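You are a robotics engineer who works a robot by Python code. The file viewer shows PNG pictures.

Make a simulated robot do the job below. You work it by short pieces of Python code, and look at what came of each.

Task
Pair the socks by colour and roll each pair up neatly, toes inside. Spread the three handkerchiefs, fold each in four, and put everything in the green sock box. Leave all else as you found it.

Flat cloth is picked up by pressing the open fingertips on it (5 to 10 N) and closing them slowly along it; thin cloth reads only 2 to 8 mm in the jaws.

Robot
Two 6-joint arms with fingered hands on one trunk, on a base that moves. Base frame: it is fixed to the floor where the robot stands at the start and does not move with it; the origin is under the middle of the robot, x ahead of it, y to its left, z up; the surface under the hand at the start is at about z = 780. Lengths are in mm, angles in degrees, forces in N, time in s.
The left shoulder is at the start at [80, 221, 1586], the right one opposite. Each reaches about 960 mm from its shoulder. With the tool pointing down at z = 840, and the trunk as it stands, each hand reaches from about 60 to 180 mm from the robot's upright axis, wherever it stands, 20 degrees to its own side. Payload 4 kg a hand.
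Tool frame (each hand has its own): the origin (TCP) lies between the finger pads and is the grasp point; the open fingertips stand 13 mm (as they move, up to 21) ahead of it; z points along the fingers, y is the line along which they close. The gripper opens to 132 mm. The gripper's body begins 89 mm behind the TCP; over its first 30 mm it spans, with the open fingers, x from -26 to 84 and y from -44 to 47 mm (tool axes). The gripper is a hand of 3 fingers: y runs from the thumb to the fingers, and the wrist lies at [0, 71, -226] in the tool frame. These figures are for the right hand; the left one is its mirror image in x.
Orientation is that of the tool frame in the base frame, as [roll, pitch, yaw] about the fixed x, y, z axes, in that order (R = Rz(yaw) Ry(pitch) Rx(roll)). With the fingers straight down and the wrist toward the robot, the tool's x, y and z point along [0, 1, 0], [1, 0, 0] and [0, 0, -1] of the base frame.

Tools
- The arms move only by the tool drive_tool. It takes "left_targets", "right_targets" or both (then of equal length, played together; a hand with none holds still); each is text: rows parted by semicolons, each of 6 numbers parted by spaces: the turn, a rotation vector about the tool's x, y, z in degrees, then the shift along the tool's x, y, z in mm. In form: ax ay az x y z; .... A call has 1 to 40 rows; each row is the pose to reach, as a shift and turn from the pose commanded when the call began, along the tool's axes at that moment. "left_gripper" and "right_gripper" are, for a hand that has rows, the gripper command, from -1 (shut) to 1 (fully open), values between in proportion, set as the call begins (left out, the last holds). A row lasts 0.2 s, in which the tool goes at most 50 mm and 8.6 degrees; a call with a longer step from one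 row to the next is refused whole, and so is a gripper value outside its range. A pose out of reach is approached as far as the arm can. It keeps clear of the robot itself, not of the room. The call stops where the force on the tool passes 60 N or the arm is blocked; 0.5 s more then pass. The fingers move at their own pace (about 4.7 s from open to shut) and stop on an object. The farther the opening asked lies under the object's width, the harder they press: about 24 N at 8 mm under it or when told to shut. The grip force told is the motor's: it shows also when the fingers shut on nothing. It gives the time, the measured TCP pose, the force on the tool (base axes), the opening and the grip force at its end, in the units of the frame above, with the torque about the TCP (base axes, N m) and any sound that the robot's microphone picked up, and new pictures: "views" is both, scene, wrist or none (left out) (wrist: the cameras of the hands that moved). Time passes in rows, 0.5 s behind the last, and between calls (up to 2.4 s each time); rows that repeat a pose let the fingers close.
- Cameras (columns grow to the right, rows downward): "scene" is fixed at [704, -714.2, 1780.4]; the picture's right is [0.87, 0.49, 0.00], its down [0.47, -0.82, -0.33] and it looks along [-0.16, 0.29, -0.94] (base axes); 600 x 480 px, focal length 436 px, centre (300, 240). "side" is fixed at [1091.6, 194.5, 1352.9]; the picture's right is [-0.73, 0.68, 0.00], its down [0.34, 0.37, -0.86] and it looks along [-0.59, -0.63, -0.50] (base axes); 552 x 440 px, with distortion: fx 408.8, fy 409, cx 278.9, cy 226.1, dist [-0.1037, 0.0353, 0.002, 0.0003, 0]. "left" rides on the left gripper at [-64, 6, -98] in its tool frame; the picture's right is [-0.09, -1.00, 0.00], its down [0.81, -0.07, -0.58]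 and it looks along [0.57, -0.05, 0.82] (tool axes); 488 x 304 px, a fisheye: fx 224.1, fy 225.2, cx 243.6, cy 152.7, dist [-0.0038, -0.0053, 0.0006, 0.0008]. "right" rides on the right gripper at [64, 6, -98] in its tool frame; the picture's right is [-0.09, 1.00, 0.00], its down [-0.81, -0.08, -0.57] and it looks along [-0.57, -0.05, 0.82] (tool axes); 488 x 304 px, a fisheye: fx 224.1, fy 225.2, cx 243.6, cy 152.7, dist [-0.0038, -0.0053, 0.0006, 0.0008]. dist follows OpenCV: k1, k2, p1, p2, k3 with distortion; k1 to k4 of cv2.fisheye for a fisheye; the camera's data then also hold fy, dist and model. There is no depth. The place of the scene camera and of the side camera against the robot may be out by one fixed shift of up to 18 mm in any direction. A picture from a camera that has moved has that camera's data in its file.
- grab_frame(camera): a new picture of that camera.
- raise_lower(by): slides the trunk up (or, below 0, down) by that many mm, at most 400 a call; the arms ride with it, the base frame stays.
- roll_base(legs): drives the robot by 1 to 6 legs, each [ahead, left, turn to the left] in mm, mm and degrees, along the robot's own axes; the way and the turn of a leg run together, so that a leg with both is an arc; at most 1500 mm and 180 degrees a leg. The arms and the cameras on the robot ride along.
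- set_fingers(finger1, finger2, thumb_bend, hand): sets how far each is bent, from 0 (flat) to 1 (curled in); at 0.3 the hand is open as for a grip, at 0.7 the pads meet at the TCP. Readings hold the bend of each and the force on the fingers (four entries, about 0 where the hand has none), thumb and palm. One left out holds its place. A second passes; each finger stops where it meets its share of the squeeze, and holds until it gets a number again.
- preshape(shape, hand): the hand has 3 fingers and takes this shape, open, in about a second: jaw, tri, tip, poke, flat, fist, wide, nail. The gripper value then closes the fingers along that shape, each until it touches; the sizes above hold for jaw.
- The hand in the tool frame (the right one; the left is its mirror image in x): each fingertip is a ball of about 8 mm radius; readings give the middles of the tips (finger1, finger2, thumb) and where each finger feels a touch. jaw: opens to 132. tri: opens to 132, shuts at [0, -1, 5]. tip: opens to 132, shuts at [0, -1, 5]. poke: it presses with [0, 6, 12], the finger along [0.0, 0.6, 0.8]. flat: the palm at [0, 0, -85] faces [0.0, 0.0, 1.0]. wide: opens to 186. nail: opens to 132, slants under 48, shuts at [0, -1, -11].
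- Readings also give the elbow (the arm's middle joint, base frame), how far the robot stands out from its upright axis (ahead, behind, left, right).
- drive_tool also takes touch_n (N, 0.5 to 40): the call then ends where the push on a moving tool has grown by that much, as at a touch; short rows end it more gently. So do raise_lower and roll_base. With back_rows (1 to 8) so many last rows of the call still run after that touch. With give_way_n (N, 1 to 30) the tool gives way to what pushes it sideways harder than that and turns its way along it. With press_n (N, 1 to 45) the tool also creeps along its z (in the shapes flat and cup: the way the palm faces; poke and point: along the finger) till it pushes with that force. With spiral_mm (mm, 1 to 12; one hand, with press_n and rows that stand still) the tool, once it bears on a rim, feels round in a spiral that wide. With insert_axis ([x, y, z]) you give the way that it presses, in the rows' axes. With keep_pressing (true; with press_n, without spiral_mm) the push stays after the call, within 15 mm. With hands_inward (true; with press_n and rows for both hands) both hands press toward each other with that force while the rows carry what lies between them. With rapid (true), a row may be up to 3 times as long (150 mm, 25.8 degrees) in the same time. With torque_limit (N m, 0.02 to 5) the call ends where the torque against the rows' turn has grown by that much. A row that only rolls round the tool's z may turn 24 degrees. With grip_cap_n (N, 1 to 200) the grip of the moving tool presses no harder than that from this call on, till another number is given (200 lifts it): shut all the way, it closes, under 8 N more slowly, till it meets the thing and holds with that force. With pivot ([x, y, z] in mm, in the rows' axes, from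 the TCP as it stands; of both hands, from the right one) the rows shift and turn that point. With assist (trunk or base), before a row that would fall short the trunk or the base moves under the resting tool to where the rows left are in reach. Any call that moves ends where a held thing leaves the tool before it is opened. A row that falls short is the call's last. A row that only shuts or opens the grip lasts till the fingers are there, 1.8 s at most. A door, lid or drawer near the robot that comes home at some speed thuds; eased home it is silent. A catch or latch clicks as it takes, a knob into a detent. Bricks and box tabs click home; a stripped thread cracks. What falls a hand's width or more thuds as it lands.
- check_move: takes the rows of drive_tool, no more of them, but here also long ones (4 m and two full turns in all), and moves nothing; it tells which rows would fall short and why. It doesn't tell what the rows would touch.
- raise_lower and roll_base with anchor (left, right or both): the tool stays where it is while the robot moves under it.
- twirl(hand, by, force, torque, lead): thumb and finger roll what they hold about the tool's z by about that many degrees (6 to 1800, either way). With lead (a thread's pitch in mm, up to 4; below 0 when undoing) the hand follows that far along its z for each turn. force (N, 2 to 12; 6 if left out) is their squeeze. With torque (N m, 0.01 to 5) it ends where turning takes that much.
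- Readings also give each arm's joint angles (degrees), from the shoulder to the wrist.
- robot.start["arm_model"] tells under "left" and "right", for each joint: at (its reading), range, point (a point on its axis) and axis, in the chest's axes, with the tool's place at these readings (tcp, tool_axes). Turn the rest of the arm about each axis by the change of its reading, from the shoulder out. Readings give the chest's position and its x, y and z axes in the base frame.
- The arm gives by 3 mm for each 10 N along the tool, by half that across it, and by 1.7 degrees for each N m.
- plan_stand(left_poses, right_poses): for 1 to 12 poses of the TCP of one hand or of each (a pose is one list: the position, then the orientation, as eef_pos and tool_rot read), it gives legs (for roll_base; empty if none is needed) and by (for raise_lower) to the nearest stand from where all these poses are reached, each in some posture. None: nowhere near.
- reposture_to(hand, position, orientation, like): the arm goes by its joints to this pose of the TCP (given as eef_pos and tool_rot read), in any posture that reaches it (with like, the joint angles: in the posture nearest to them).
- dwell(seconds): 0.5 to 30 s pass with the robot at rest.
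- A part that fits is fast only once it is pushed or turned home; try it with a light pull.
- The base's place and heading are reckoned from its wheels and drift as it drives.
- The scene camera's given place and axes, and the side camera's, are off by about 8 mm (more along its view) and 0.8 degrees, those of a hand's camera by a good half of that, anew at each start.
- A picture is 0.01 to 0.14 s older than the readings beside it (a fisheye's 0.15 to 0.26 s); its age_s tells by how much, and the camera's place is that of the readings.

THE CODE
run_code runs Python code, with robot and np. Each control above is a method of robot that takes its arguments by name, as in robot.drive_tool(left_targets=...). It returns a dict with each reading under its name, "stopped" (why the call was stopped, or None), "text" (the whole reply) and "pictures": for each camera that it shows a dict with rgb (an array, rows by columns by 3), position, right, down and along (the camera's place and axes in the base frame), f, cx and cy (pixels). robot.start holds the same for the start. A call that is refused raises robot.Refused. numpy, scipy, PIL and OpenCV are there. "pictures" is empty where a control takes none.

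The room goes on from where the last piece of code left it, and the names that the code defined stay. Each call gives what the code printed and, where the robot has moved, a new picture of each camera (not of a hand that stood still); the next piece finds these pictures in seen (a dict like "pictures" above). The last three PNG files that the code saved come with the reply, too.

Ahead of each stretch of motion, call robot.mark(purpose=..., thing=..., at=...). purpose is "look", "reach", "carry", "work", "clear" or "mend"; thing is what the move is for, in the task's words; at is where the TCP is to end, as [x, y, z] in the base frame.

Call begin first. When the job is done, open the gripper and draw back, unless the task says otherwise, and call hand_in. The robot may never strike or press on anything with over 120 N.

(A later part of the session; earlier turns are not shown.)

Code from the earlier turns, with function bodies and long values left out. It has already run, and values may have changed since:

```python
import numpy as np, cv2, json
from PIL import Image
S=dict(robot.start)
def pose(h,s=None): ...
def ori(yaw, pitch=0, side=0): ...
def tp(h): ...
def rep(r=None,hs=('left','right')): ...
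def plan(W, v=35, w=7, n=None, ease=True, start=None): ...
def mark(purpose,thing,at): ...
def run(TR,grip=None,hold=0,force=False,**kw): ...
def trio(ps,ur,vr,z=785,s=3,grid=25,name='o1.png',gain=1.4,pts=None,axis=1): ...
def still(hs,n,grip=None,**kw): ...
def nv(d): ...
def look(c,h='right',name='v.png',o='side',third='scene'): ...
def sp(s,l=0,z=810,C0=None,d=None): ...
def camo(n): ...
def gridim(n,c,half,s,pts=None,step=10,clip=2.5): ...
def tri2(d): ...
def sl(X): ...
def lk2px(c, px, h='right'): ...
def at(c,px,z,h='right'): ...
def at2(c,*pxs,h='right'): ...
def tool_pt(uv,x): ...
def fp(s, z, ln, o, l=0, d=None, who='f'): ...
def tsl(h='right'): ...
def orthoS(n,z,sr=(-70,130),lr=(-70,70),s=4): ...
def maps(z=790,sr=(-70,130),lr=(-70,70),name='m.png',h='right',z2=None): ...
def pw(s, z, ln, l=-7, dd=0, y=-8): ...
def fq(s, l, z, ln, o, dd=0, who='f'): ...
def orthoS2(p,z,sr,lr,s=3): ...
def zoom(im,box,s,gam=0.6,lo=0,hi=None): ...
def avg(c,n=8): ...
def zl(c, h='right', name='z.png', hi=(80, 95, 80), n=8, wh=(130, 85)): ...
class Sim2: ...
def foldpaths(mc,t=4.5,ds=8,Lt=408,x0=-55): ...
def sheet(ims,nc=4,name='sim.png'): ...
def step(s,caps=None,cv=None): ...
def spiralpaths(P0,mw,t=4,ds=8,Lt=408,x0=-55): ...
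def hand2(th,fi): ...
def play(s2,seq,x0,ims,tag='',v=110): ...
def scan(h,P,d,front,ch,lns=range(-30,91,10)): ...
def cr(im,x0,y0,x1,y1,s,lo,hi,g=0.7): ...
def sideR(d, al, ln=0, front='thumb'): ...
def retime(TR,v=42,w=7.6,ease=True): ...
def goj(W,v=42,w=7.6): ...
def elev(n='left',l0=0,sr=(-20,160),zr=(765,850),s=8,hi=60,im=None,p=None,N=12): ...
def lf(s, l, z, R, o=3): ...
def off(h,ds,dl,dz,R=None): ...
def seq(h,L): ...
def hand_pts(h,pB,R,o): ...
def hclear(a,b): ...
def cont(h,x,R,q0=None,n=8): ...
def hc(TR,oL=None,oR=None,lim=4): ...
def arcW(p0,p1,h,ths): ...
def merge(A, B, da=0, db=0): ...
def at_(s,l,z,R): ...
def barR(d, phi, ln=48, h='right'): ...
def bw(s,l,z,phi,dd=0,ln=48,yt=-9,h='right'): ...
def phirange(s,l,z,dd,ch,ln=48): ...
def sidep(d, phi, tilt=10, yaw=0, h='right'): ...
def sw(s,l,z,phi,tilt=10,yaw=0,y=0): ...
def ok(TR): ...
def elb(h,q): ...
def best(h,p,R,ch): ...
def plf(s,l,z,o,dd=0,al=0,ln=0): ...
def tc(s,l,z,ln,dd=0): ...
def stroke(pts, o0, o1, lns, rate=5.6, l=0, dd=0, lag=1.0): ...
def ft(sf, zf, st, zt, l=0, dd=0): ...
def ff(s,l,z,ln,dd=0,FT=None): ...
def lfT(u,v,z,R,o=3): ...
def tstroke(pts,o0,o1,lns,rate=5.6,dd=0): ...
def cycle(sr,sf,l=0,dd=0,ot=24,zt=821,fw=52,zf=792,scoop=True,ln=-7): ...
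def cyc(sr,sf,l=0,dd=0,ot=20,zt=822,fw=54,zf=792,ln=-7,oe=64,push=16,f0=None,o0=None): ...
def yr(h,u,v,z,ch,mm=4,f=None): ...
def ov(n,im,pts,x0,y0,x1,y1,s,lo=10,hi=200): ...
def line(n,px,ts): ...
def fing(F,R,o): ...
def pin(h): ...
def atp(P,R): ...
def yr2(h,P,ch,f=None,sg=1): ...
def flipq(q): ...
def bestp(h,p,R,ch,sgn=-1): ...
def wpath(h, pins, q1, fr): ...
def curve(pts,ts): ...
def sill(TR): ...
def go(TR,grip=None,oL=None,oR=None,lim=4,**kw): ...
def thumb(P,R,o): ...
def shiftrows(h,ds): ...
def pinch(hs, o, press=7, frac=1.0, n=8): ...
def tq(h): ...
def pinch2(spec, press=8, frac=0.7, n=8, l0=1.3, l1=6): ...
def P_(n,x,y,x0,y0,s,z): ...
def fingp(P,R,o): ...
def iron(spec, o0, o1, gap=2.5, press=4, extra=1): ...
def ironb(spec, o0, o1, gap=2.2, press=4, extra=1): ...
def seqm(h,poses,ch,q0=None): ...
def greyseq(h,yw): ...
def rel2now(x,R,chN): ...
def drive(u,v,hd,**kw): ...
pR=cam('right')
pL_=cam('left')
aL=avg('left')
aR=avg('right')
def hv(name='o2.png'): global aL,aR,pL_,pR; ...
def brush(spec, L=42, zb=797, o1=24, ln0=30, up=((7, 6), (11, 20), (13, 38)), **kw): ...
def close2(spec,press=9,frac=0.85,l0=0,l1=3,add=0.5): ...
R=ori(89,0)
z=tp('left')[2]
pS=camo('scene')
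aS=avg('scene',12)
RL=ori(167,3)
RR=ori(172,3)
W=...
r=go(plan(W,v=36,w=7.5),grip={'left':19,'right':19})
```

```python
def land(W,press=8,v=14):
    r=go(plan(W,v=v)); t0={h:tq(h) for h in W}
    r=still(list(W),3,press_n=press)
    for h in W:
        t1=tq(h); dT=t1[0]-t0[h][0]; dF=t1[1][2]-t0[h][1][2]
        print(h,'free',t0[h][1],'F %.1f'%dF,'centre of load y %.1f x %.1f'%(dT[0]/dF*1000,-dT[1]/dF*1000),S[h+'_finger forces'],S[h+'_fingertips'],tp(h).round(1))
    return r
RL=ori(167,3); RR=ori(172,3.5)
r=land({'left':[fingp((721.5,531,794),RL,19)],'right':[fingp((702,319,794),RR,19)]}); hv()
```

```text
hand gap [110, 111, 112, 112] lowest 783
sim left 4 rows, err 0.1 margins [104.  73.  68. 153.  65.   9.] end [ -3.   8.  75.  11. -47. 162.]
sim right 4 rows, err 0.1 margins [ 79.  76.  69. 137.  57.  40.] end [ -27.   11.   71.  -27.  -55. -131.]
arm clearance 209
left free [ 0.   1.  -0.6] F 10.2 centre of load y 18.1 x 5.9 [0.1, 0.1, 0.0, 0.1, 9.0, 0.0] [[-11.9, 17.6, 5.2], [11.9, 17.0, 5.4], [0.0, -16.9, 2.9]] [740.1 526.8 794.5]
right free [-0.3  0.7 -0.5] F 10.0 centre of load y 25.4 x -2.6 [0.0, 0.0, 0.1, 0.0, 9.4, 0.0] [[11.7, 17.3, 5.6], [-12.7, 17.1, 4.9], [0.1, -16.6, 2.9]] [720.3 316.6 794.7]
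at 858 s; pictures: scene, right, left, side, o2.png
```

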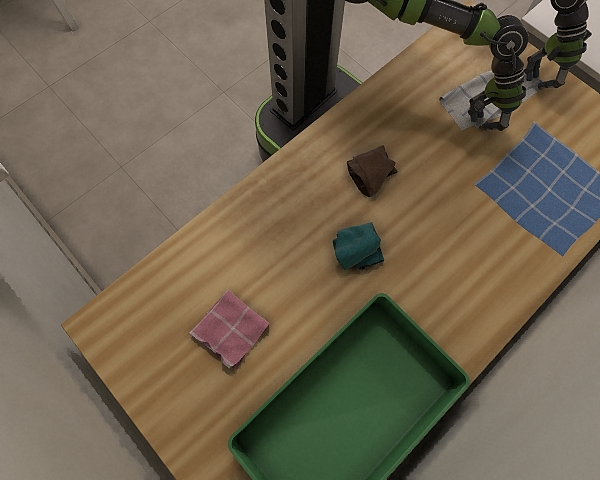

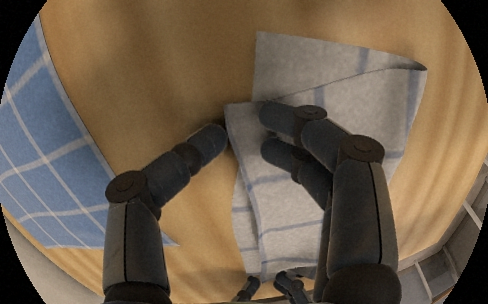

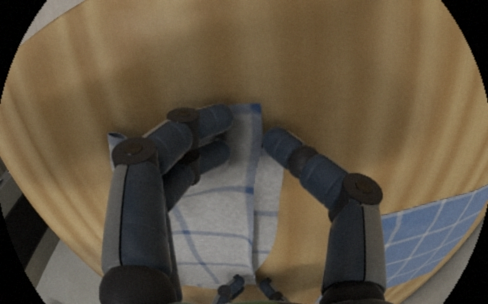

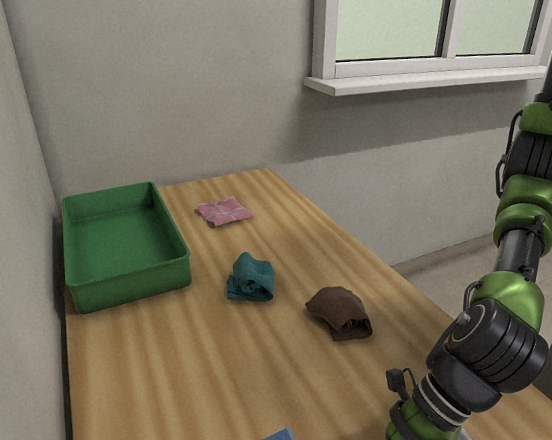

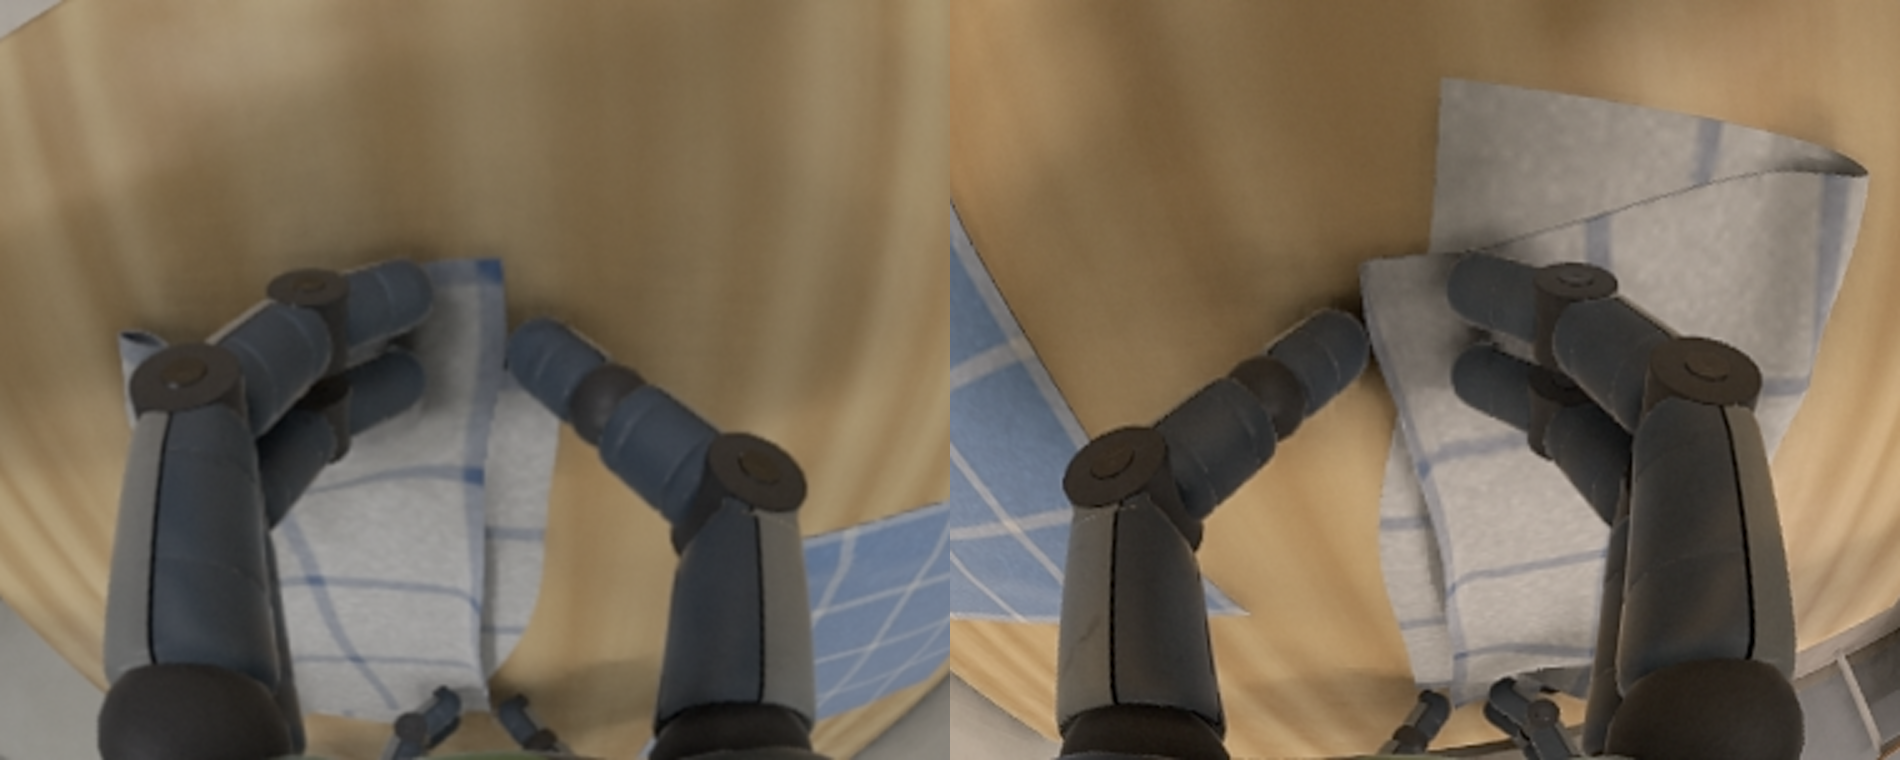

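```python
r=run({'left':[(pose('left')[0],ori(167,1.3))]*2,'right':[(pose('right')[0],ori(172,1.8))]*2},press_n=8)
print({h:(tq(h),S[h+'_finger forces']) for h in('left','right')})
r=close2({'left':(167,18),'right':(172,18)},press=8,frac=-0.7,l0=1.6,l1=4,add=0); rep(r)
PL,PR=pin('left'),pin('right'); print(PL,PR)
assert abs(PL[0]-733)<15 and abs(PL[1]-528)<12 and abs(PR[0]-713)<15 and abs(PR[1]-318)<12
mark('mend','grey handkerchief: lift the top layer',(705,520,835))
W={'left':[atp(PL+[-4,0,15],ori(167,6)),atp(PL+[-22,-2,42],ori(166,10))],'right':[atp(PR+[-4,0,15],ori(172,6)),atp(PR+[-26,-2,42],ori(171,10))]}
r=go(plan(W,v=14)); rep(r); hv()
```

```text
sim left 2 rows, err 0.0 margins [104.  74.  72. 152.  71.  11.] end [ -3.   8.  74.  12. -44. 161.]
sim right 2 rows, err 0.1 margins [ 79.  77.  68. 135.  62.  43.] end [ -28.   11.   70.  -29.  -53. -129.]
arm clearance 211
{'left': ((array([ 0.281,  0.071, -0.017]), array([-1.6,  1.9,  8.2])), [0.0, 0.1, 0.1, 0.1, 8.2, 0.0]), 'right': ((array([0.138, 0.035, 0.012]), array([-0.6,  0.8,  8.5])), [0.1, 0.1, 0.0, 0.0, 7.3, 0.1])}
sim left 6 rows, err 0.1 margins [104.  73.  72. 152.  67.  10.] end [ -3.   8.  75.  11. -48. 162.]
sim right 6 rows, err 0.1 margins [ 79.  76.  68. 135.  60.  42.] end [ -28.   11.   71.  -27.  -55. -130.]
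arm clearance 211
  > left joints allow a turn about the tool's z of: [140.0, 0.0]
  > right joints allow a turn about the tool's z of: [110.0, -30.0]
left T [730.5 528.8 794.3] yaw 167 z [-0.06  0.02 -1.  ] F [-2.   0.2  6.8] open 0.0 grip 23.7 tips [[-12.0, 1.3, 4.3], [12.6, 1.1, 4.7], [-0.4, -1.7, 1.7]] ff [0.1, 0.0, 0.0, 0.0, 0.0, 0.0] q [ -3.   7.  75.  11. -47. 162.]
right T [713.  318.4 795.4] yaw 172 z [-0.07  0.01 -1.  ] F [1.2 0.5 8.6] open 0.0 grip 24.4 tips [[11.8, 3.4, 5.0], [-12.4, 2.3, 5.6], [-0.2, -6.7, 3.8]] ff [0.0, 0.0, 0.0, 0.1, 4.1, 0.0] q [ -28.   11.   71.  -27.  -56. -130.]
t 861.3 chest [ 192.  312. 1475.] [272.2, 244.4, -13.4]
[730.26497226 528.90757733 789.80938656] [712.65442325 318.45535166 790.91151648]
hand gap [111, 111, 111, 111, 110, 110] lowest 784
sim left 6 rows, err 0.3 margins [103.  73.  63. 154.  54.   7.] end [ -4.   7.  84.   8. -61. 165.]
sim right 6 rows, err 0.2 margins [ 79.  75.  66. 138.  48.  36.] end [ -27.    9.   81.  -20.  -67. -136.]
arm clearance 210
  > left joints allow a turn about the tool's z of: [120.0, 0.0]
  > right joints allow a turn about the tool's z of: [100.0, -30.0]
left T [708.7 526.7 833.3] yaw 166 z [-0.18  0.04 -0.98] F [-0.1  1.  -0.6] open 0.0 grip 3.6 tips [[-12.0, 3.3, 5.5], [11.9, 3.2, 5.1], [0.2, -4.4, 2.6]] ff [0.0, 0.0, 0.0, 0.1, 0.0, 0.0] q [ -4.   6.  84.   8. -61. 164.]
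right T [685.8 315.8 833.4] yaw 171 z [-0.18  0.03 -0.98] F [-0.3  0.9 -1.2] open 0.0 grip 24.3 tips [[12.7, 1.8, 4.2], [-12.0, -0.7, 4.7], [-0.1, -1.9, 1.4]] ff [0.0, 0.1, 0.1, 0.0, 0.1, 0.0] q [ -28.    8.   81.  -20.  -67. -136.]
t 863.3 chest [ 194.  313. 1475.] [272.3, 244.3, -13.4]
at 864 s; pictures: scene, right, left, side, o2.png
```

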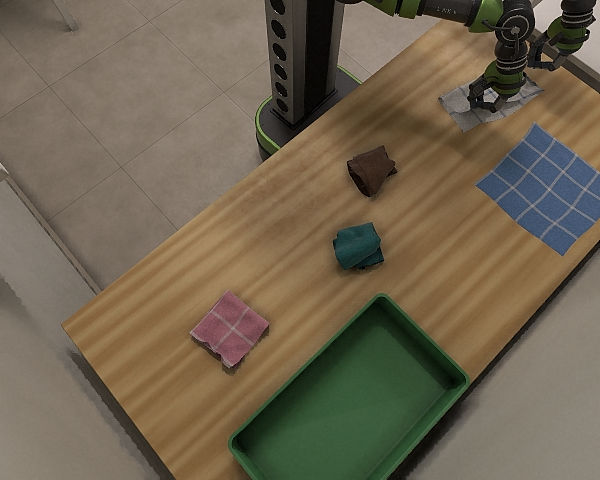

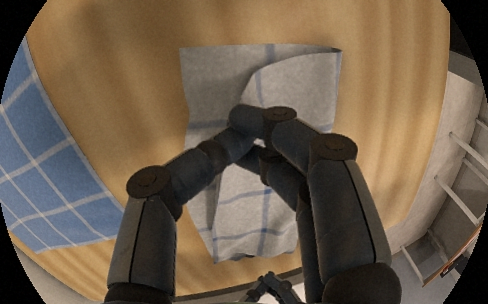

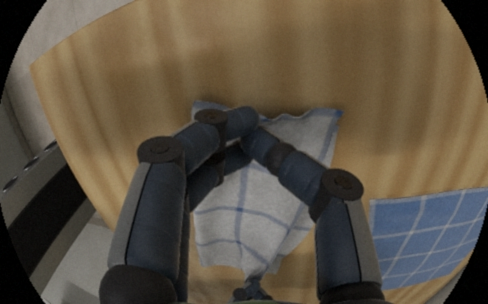

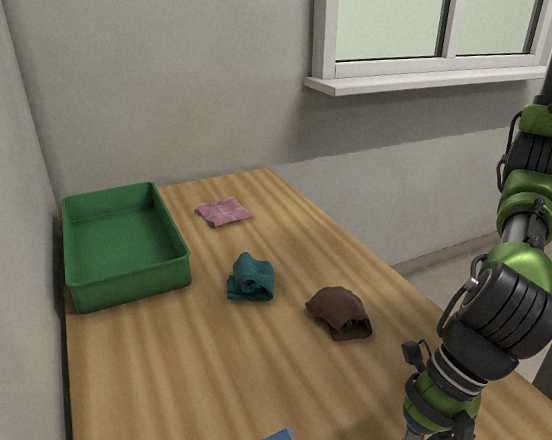

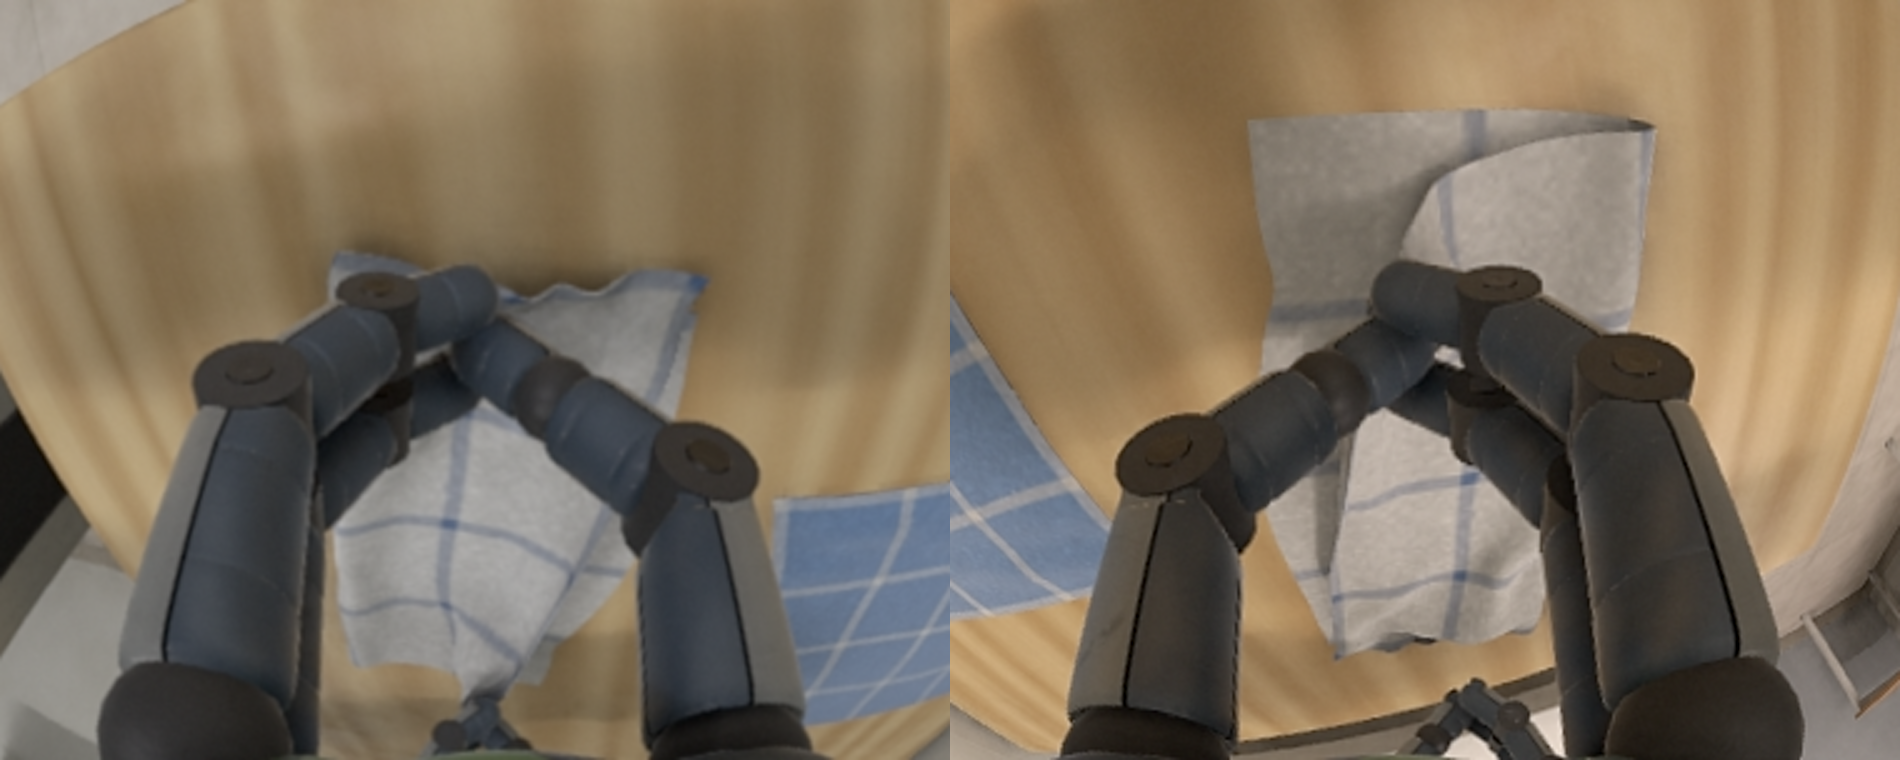

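```python
pS=camo('scene'); aS=avg('scene',12)
trio([dict(pL_,rgb=aL),dict(pR,rgb=aR)],(570,800),(230,590),z=782,s=2.6,grid=25,name='o1.png',gain=1.2)
Image.fromarray(np.concatenate([cr(aL,180,90,370,290,4.5,0,255,0.7),cr(aR,160,30,360,280,3.6,0,255,0.7)],1)).save('o2.png')
trio([dict(pS,rgb=aS)],(570,800),(230,590),z=782,s=3,grid=25,name='o3.png',gain=1.2)
```

```text
at 864 s; pictures: o1.png, o2.png, o3.png
```

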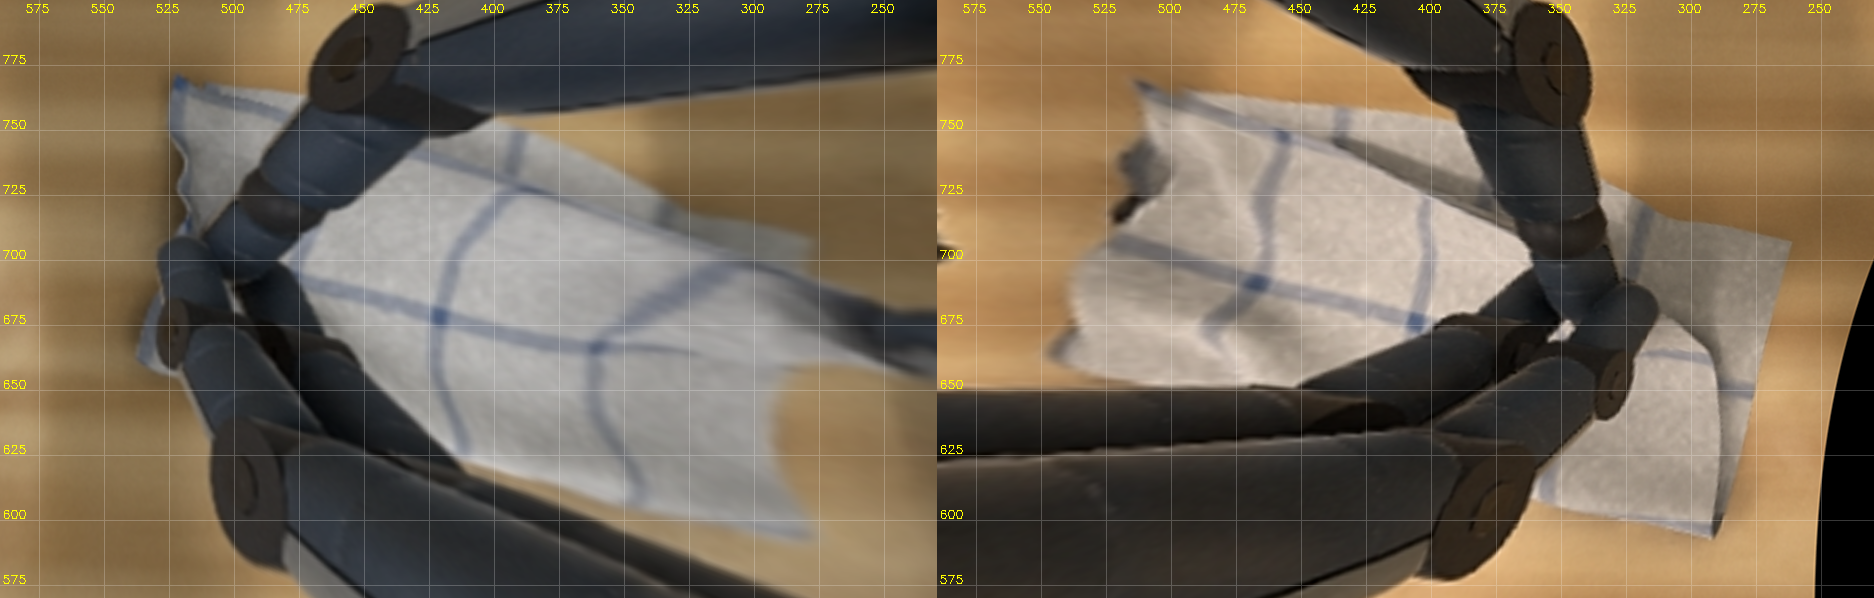

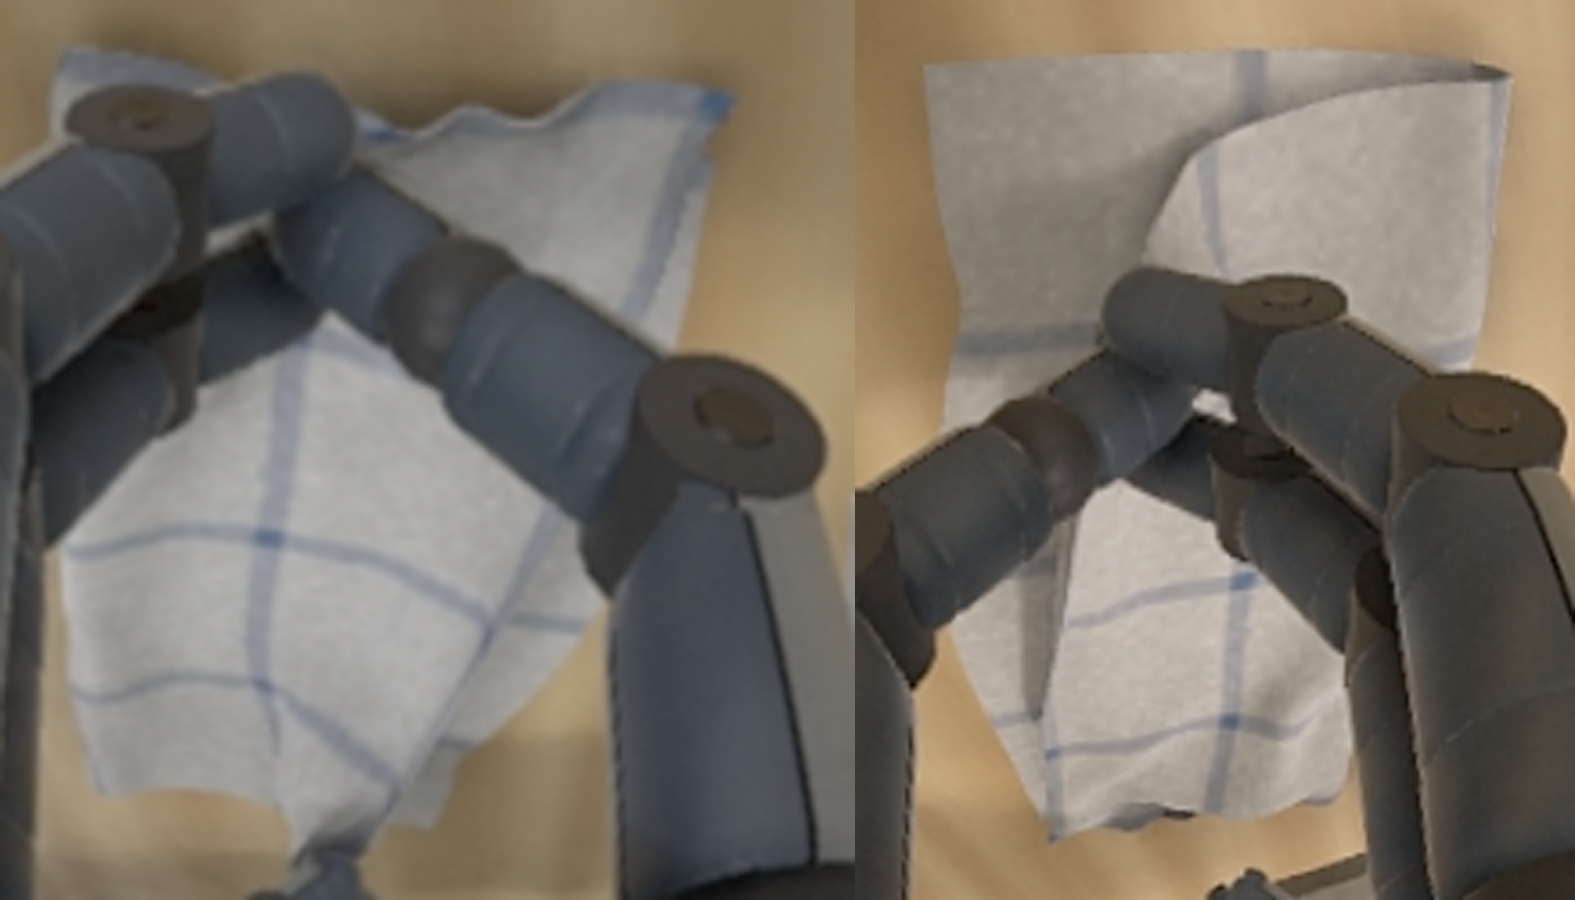

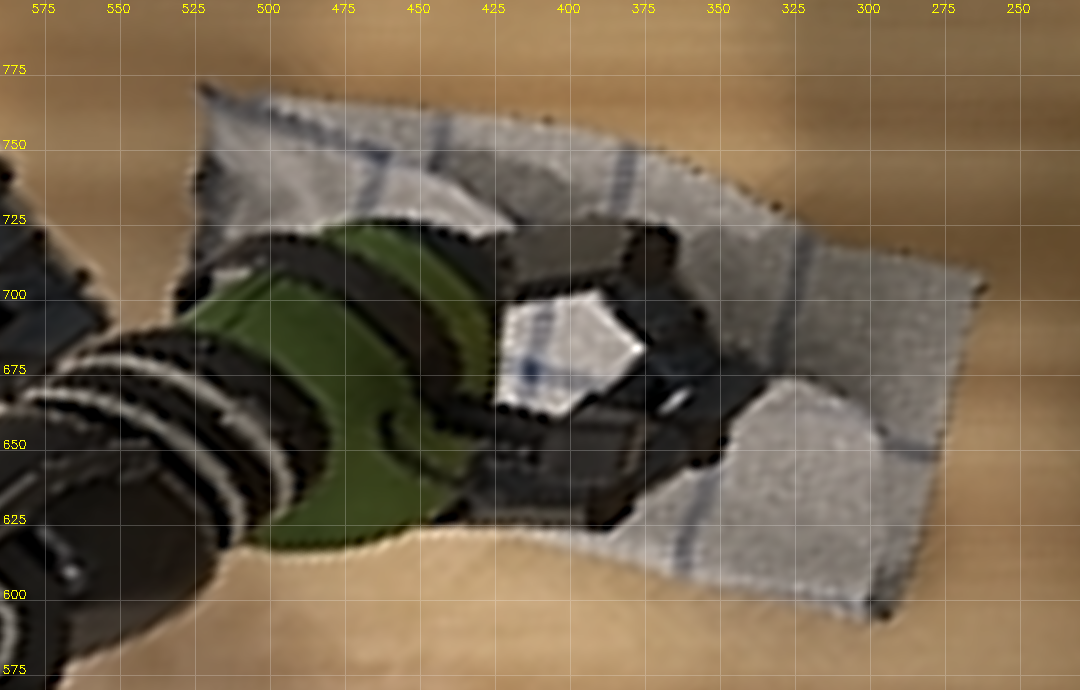

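```python
mark('mend','grey handkerchief: lay the top corner on the lower one',(698,286,807))
W={'right':[atp((676,300,826),ori(168,16)),atp((682,288,815),ori(166,23)),atp((695,285,803),ori(166,28))],
   'left':[((708,540,842),ori(150,8)),((708,550,848),ori(125,4)),((708,552,848),ori(105,2))]}
r=go(plan(W,v=8,w=7),grip={'left':36}); rep(r); hv()
pS=camo('scene'); aS=avg('scene',12)
trio([dict(pS,rgb=aS),dict(pL_,rgb=aL),dict(pR,rgb=aR)],(570,800),(230,570),z=782,s=1.9,grid=25,name='o1.png',gain=1.2)
```

```text
hand gap [117, 128, 139, 148, 157, 165, 170, 174, 177, 179, 181] lowest 789
sim right 11 rows, err 0.2 margins [ 80.  74.  60. 145.  43.  29.] end [ -18.   19.   62.   -7.  -71. -143.]
sim left 11 rows, err 0.3 margins [101.  72.  61. 126.  28.  11.] end [  6.   9.  81.  38. -87.  95.]
arm clearance 216
  > left joints allow a turn about the tool's z of: [50.0, -70.0]
  > right joints allow a turn about the tool's z of: [70.0, -20.0]
left T [708.1 552.5 848.6] yaw 105 z [-0.01  0.04 -1.  ] F [-0.5  0.6 -0.6] open 37.6 grip 0.0 tips [[-12.3, 26.6, 4.6], [12.6, 25.7, 5.0], [-0.4, -27.5, 5.1]] ff [0.1, 0.0, 0.0, 0.0, 0.1, 0.0] q [  6.   9.  82.  38. -87.  95.]
right T [696.6 284.3 806.8] yaw 166 z [-0.45  0.11 -0.88] F [ 0.   0.2 -0.1] open 0.0 grip 24.4 tips [[12.7, 1.8, 4.2], [-12.0, -0.7, 4.7], [-0.1, -1.9, 1.4]] ff [0.0, 0.0, 0.0, 0.0, 0.0, 0.0] q [ -18.   18.   63.   -8.  -71. -143.]
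t 866.4 chest [ 194.  313. 1475.] [272.3, 244.3, -13.4]
at 866 s; pictures: scene, right, left, side, o2.png, o1.png
```

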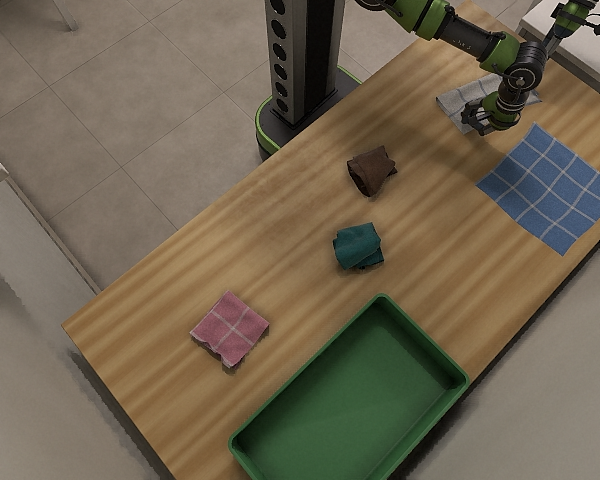

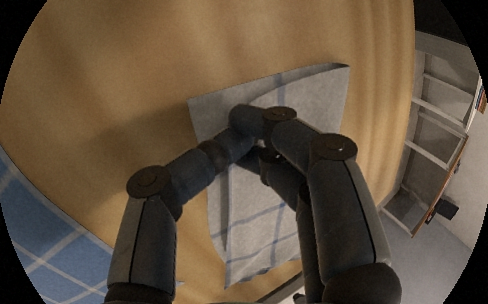

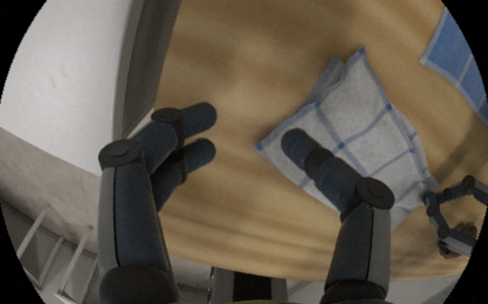

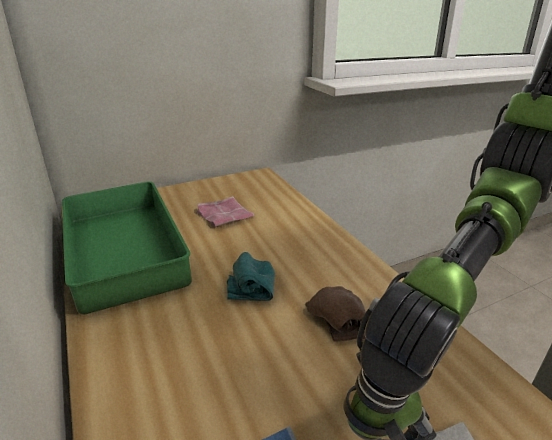

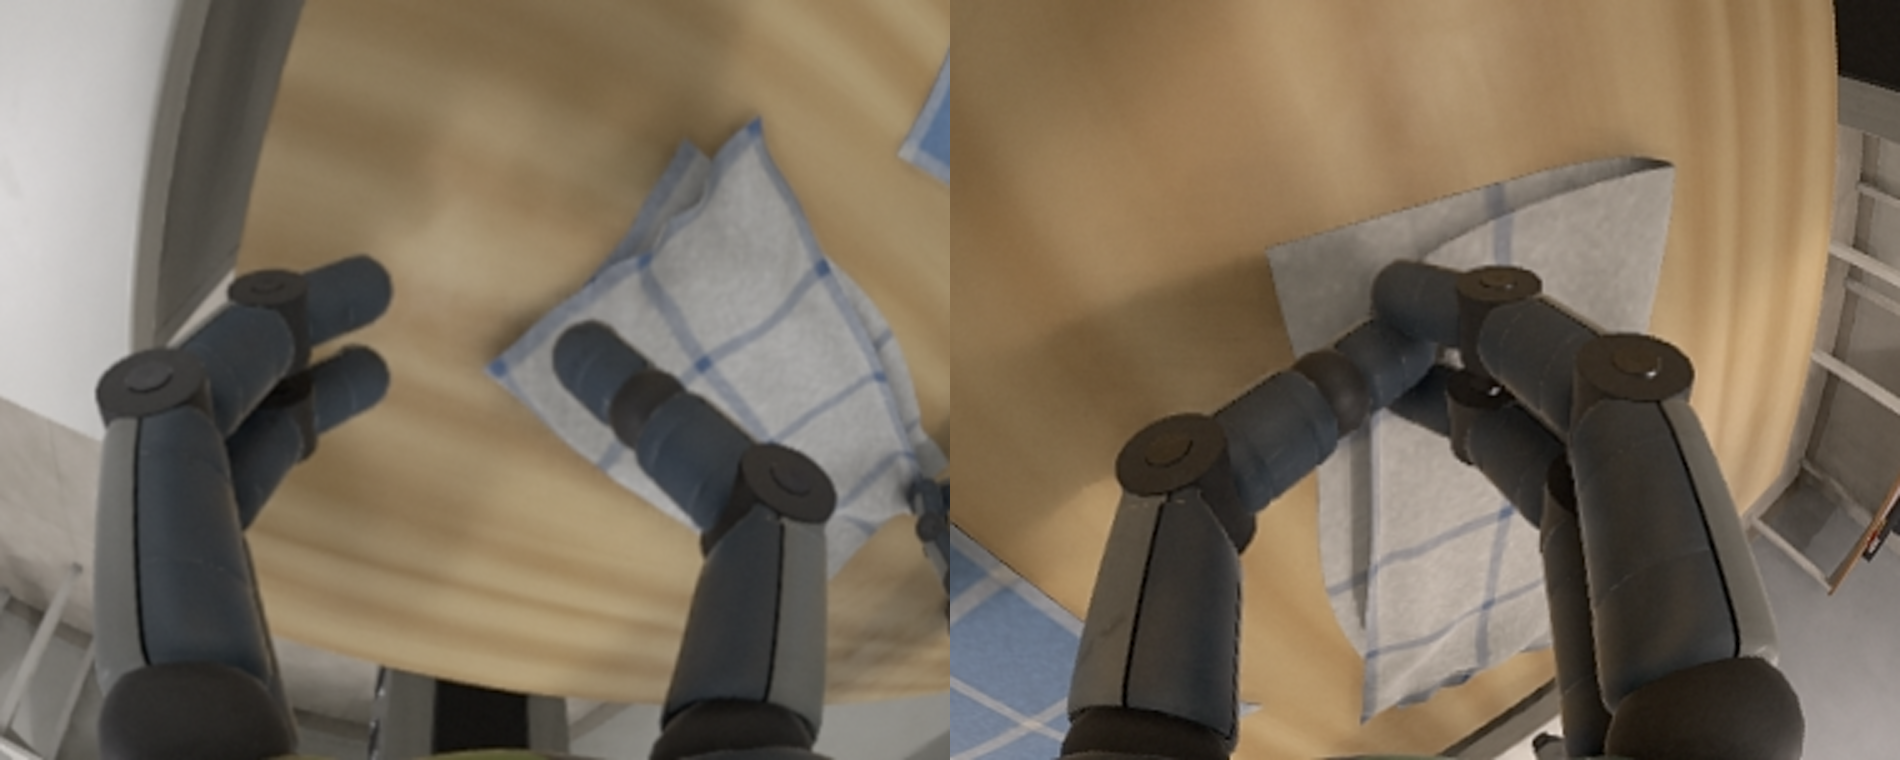

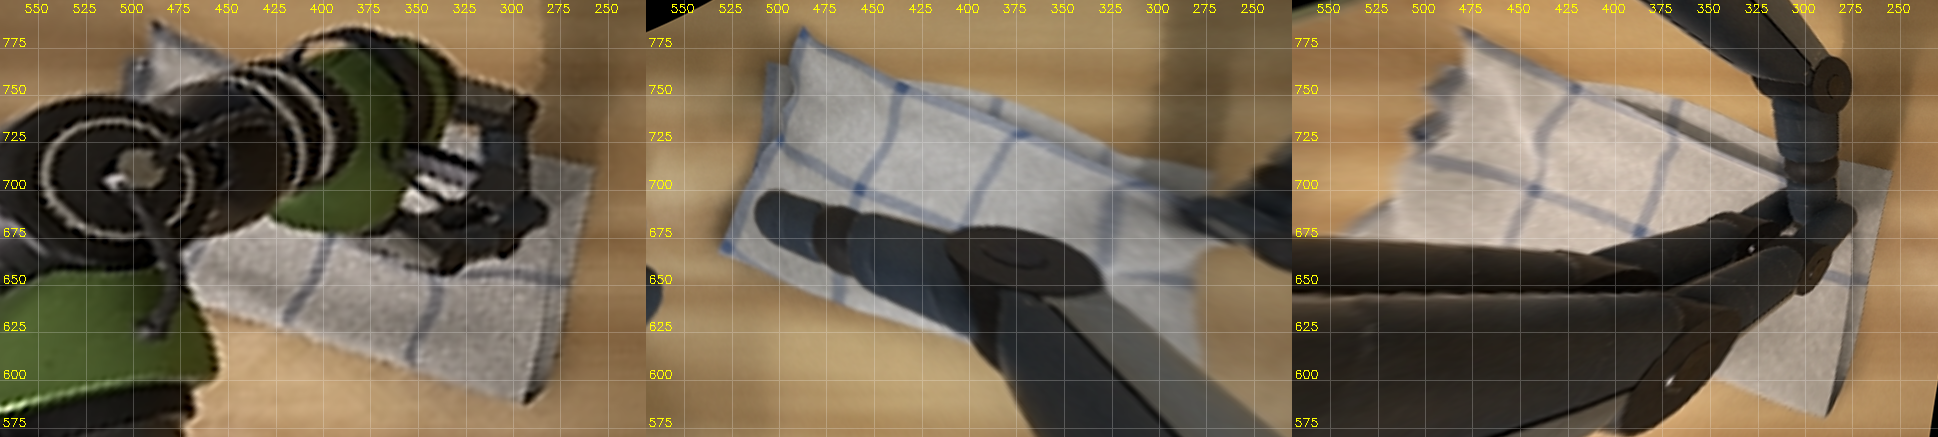

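```python
mark('work','grey handkerchief: lay the hem flat and let go',(755,268,840))
r=brush({'right':166},L=36,ln0=28,dir={'right':-18}); rep(r,('right',))
mark('clear','grey handkerchief',(700,90,900))
r=go(plan({'right':[((730,190,880),ori(166,0)),((700,90,900),ori(164,0))]},v=40)); hv()
pS=camo('scene'); aS=avg('scene',12)
trio([dict(pS,rgb=aS),dict(pL_,rgb=aL)],(560,810),(220,570),z=782,s=2.7,grid=25,name='o1.png',gain=1.2)
```

```text
hand gap [176, 171, 167, 164, 163, 163, 164, 165, 166, 168, 171, 175] lowest 785
sim right 12 rows, err 0.3 margins [ 81.  71.  64. 127.  47.  31.] end [ -22.    8.   80.  -33.  -56. -129.]
arm clearance 261
  > right joints allow a turn about the tool's z of: [320.0, -30.0]
right T [759.6 264.6 841.9] yaw 166 z [ 0.09 -0.02 -1.  ] F [-0.2  0.7  0. ] open 23.8 grip 0.2 tips [[12.2, 19.8, 5.7], [-12.3, 20.1, 4.7], [-0.2, -20.2, 4.1]] ff [0.1, 0.1, 0.0, 0.0, 0.0, 0.0] q [ -23.    8.   81.  -33.  -56. -129.]
t 869.5 chest [ 194.  313. 1475.] [272.3, 244.3, -13.4]
hand gap [191, 220, 254, 288, 321, 350, 366] lowest 833
sim right 7 rows, err 0.0 margins [ 86.  61.  41. 133.  52.  12.] end [   2.   -5.  106.  -13.  -63. -160.]
arm clearance 289
at 872 s; pictures: scene, right, side, o2.png, o1.png
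```

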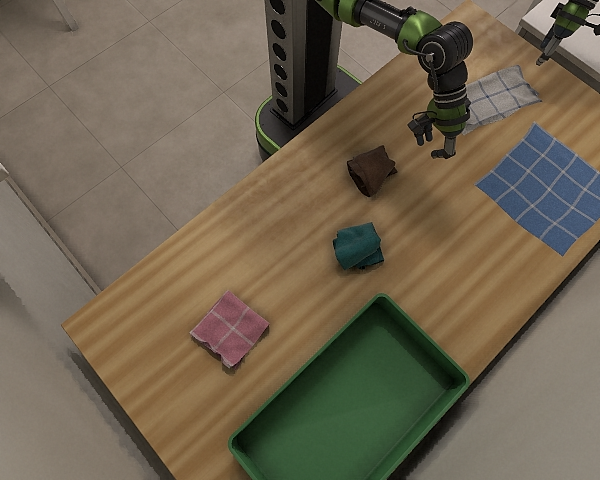

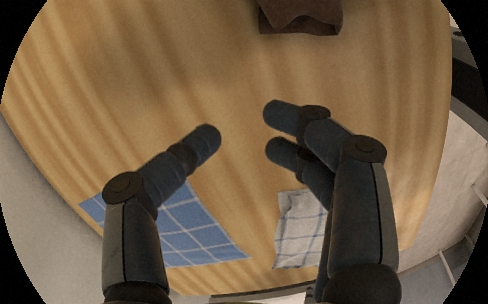

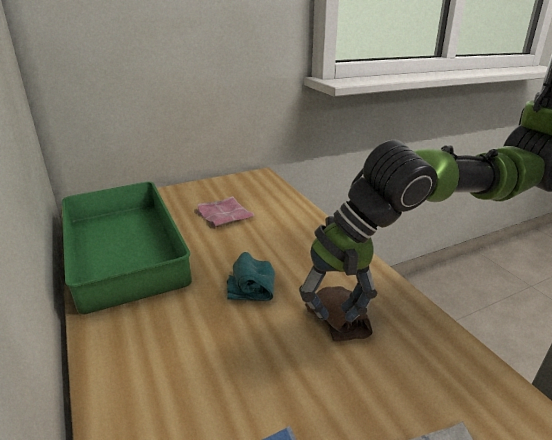

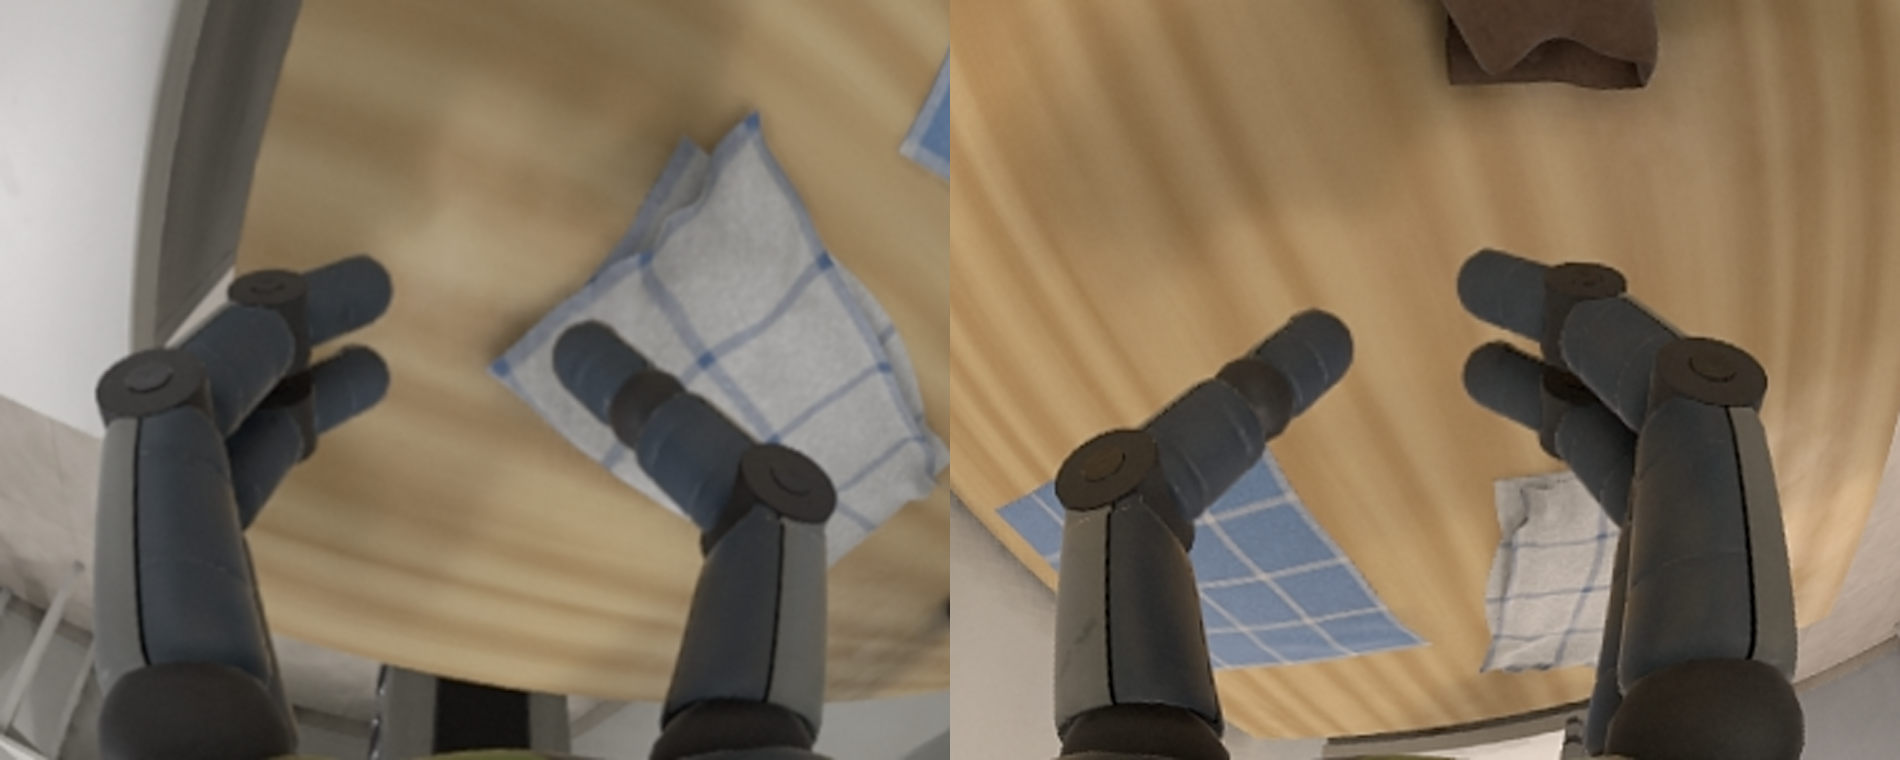

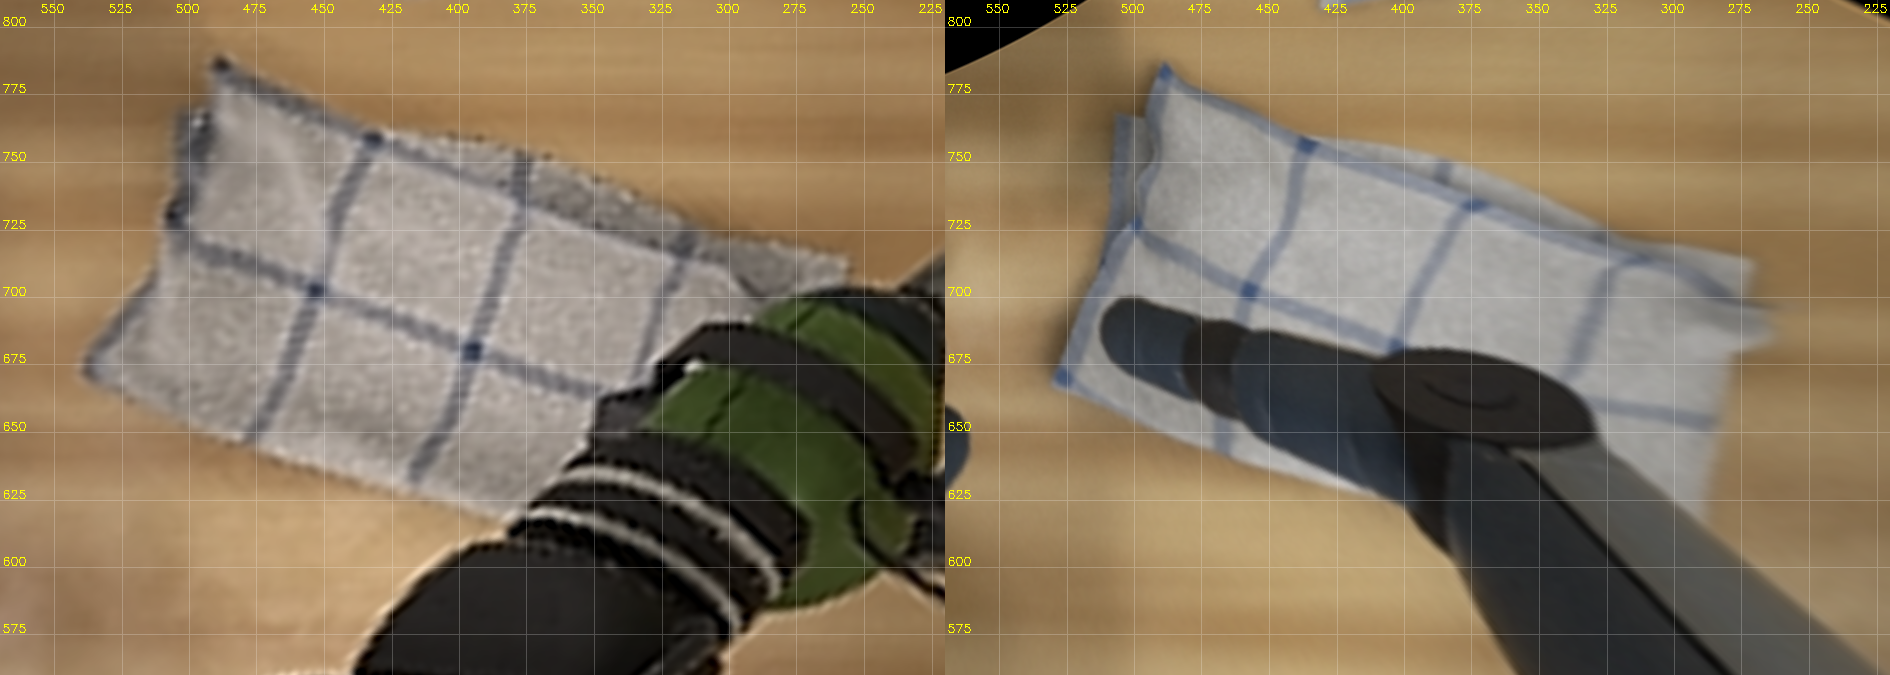

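```python
def land(W,press=8,v=14,**kw):
    r=go(plan(W,v=v),**kw); t0={h:tq(h) for h in W}
    r=still(list(W),3,press_n=press)
    for h in W:
        t1=tq(h); dT=t1[0]-t0[h][0]; dF=t1[1][2]-t0[h][1][2]
        print(h,'free',t0[h][1],'F %.1f'%dF,'centre of load y %.1f (+ = fingers) x %.1f'%(-dT[0]/dF*1000,dT[1]/dF*1000),S[h+'_finger forces'],S[h+'_fingertips'],tp(h).round(1))
    return r
mark('reach','grey handkerchief: pinch both layers of the left end',(714,491,795))
RL=ori(75,-0.4)
r=land({'left':[fingp((723,521,820),RL,42),fingp((722.5,519,792.5),RL,42)]},press=9,v=22,grip={'left':42}); hv()
```

```text
hand gap [357, 342, 328, 318, 312, 311, 311, 313] lowest 783
sim left 8 rows, err 0.2 margins [102.  76.  59. 125.  19.  78.] end [ -1.  18.  61.  38. -92.  69.]
arm clearance 398
left free [-0.1  0.9 -0.6] F 14.3 centre of load y -11.9 (+ = fingers) x 3.3 [3.8, 2.4, 0.1, 0.0, 0.1, 0.0] [[-12.1, 28.8, 4.5], [11.6, 28.9, 5.0], [0.4, -30.4, 4.4]] [714.9 490.7 794.4]
at 875 s; pictures: scene, left, side, o2.png
```

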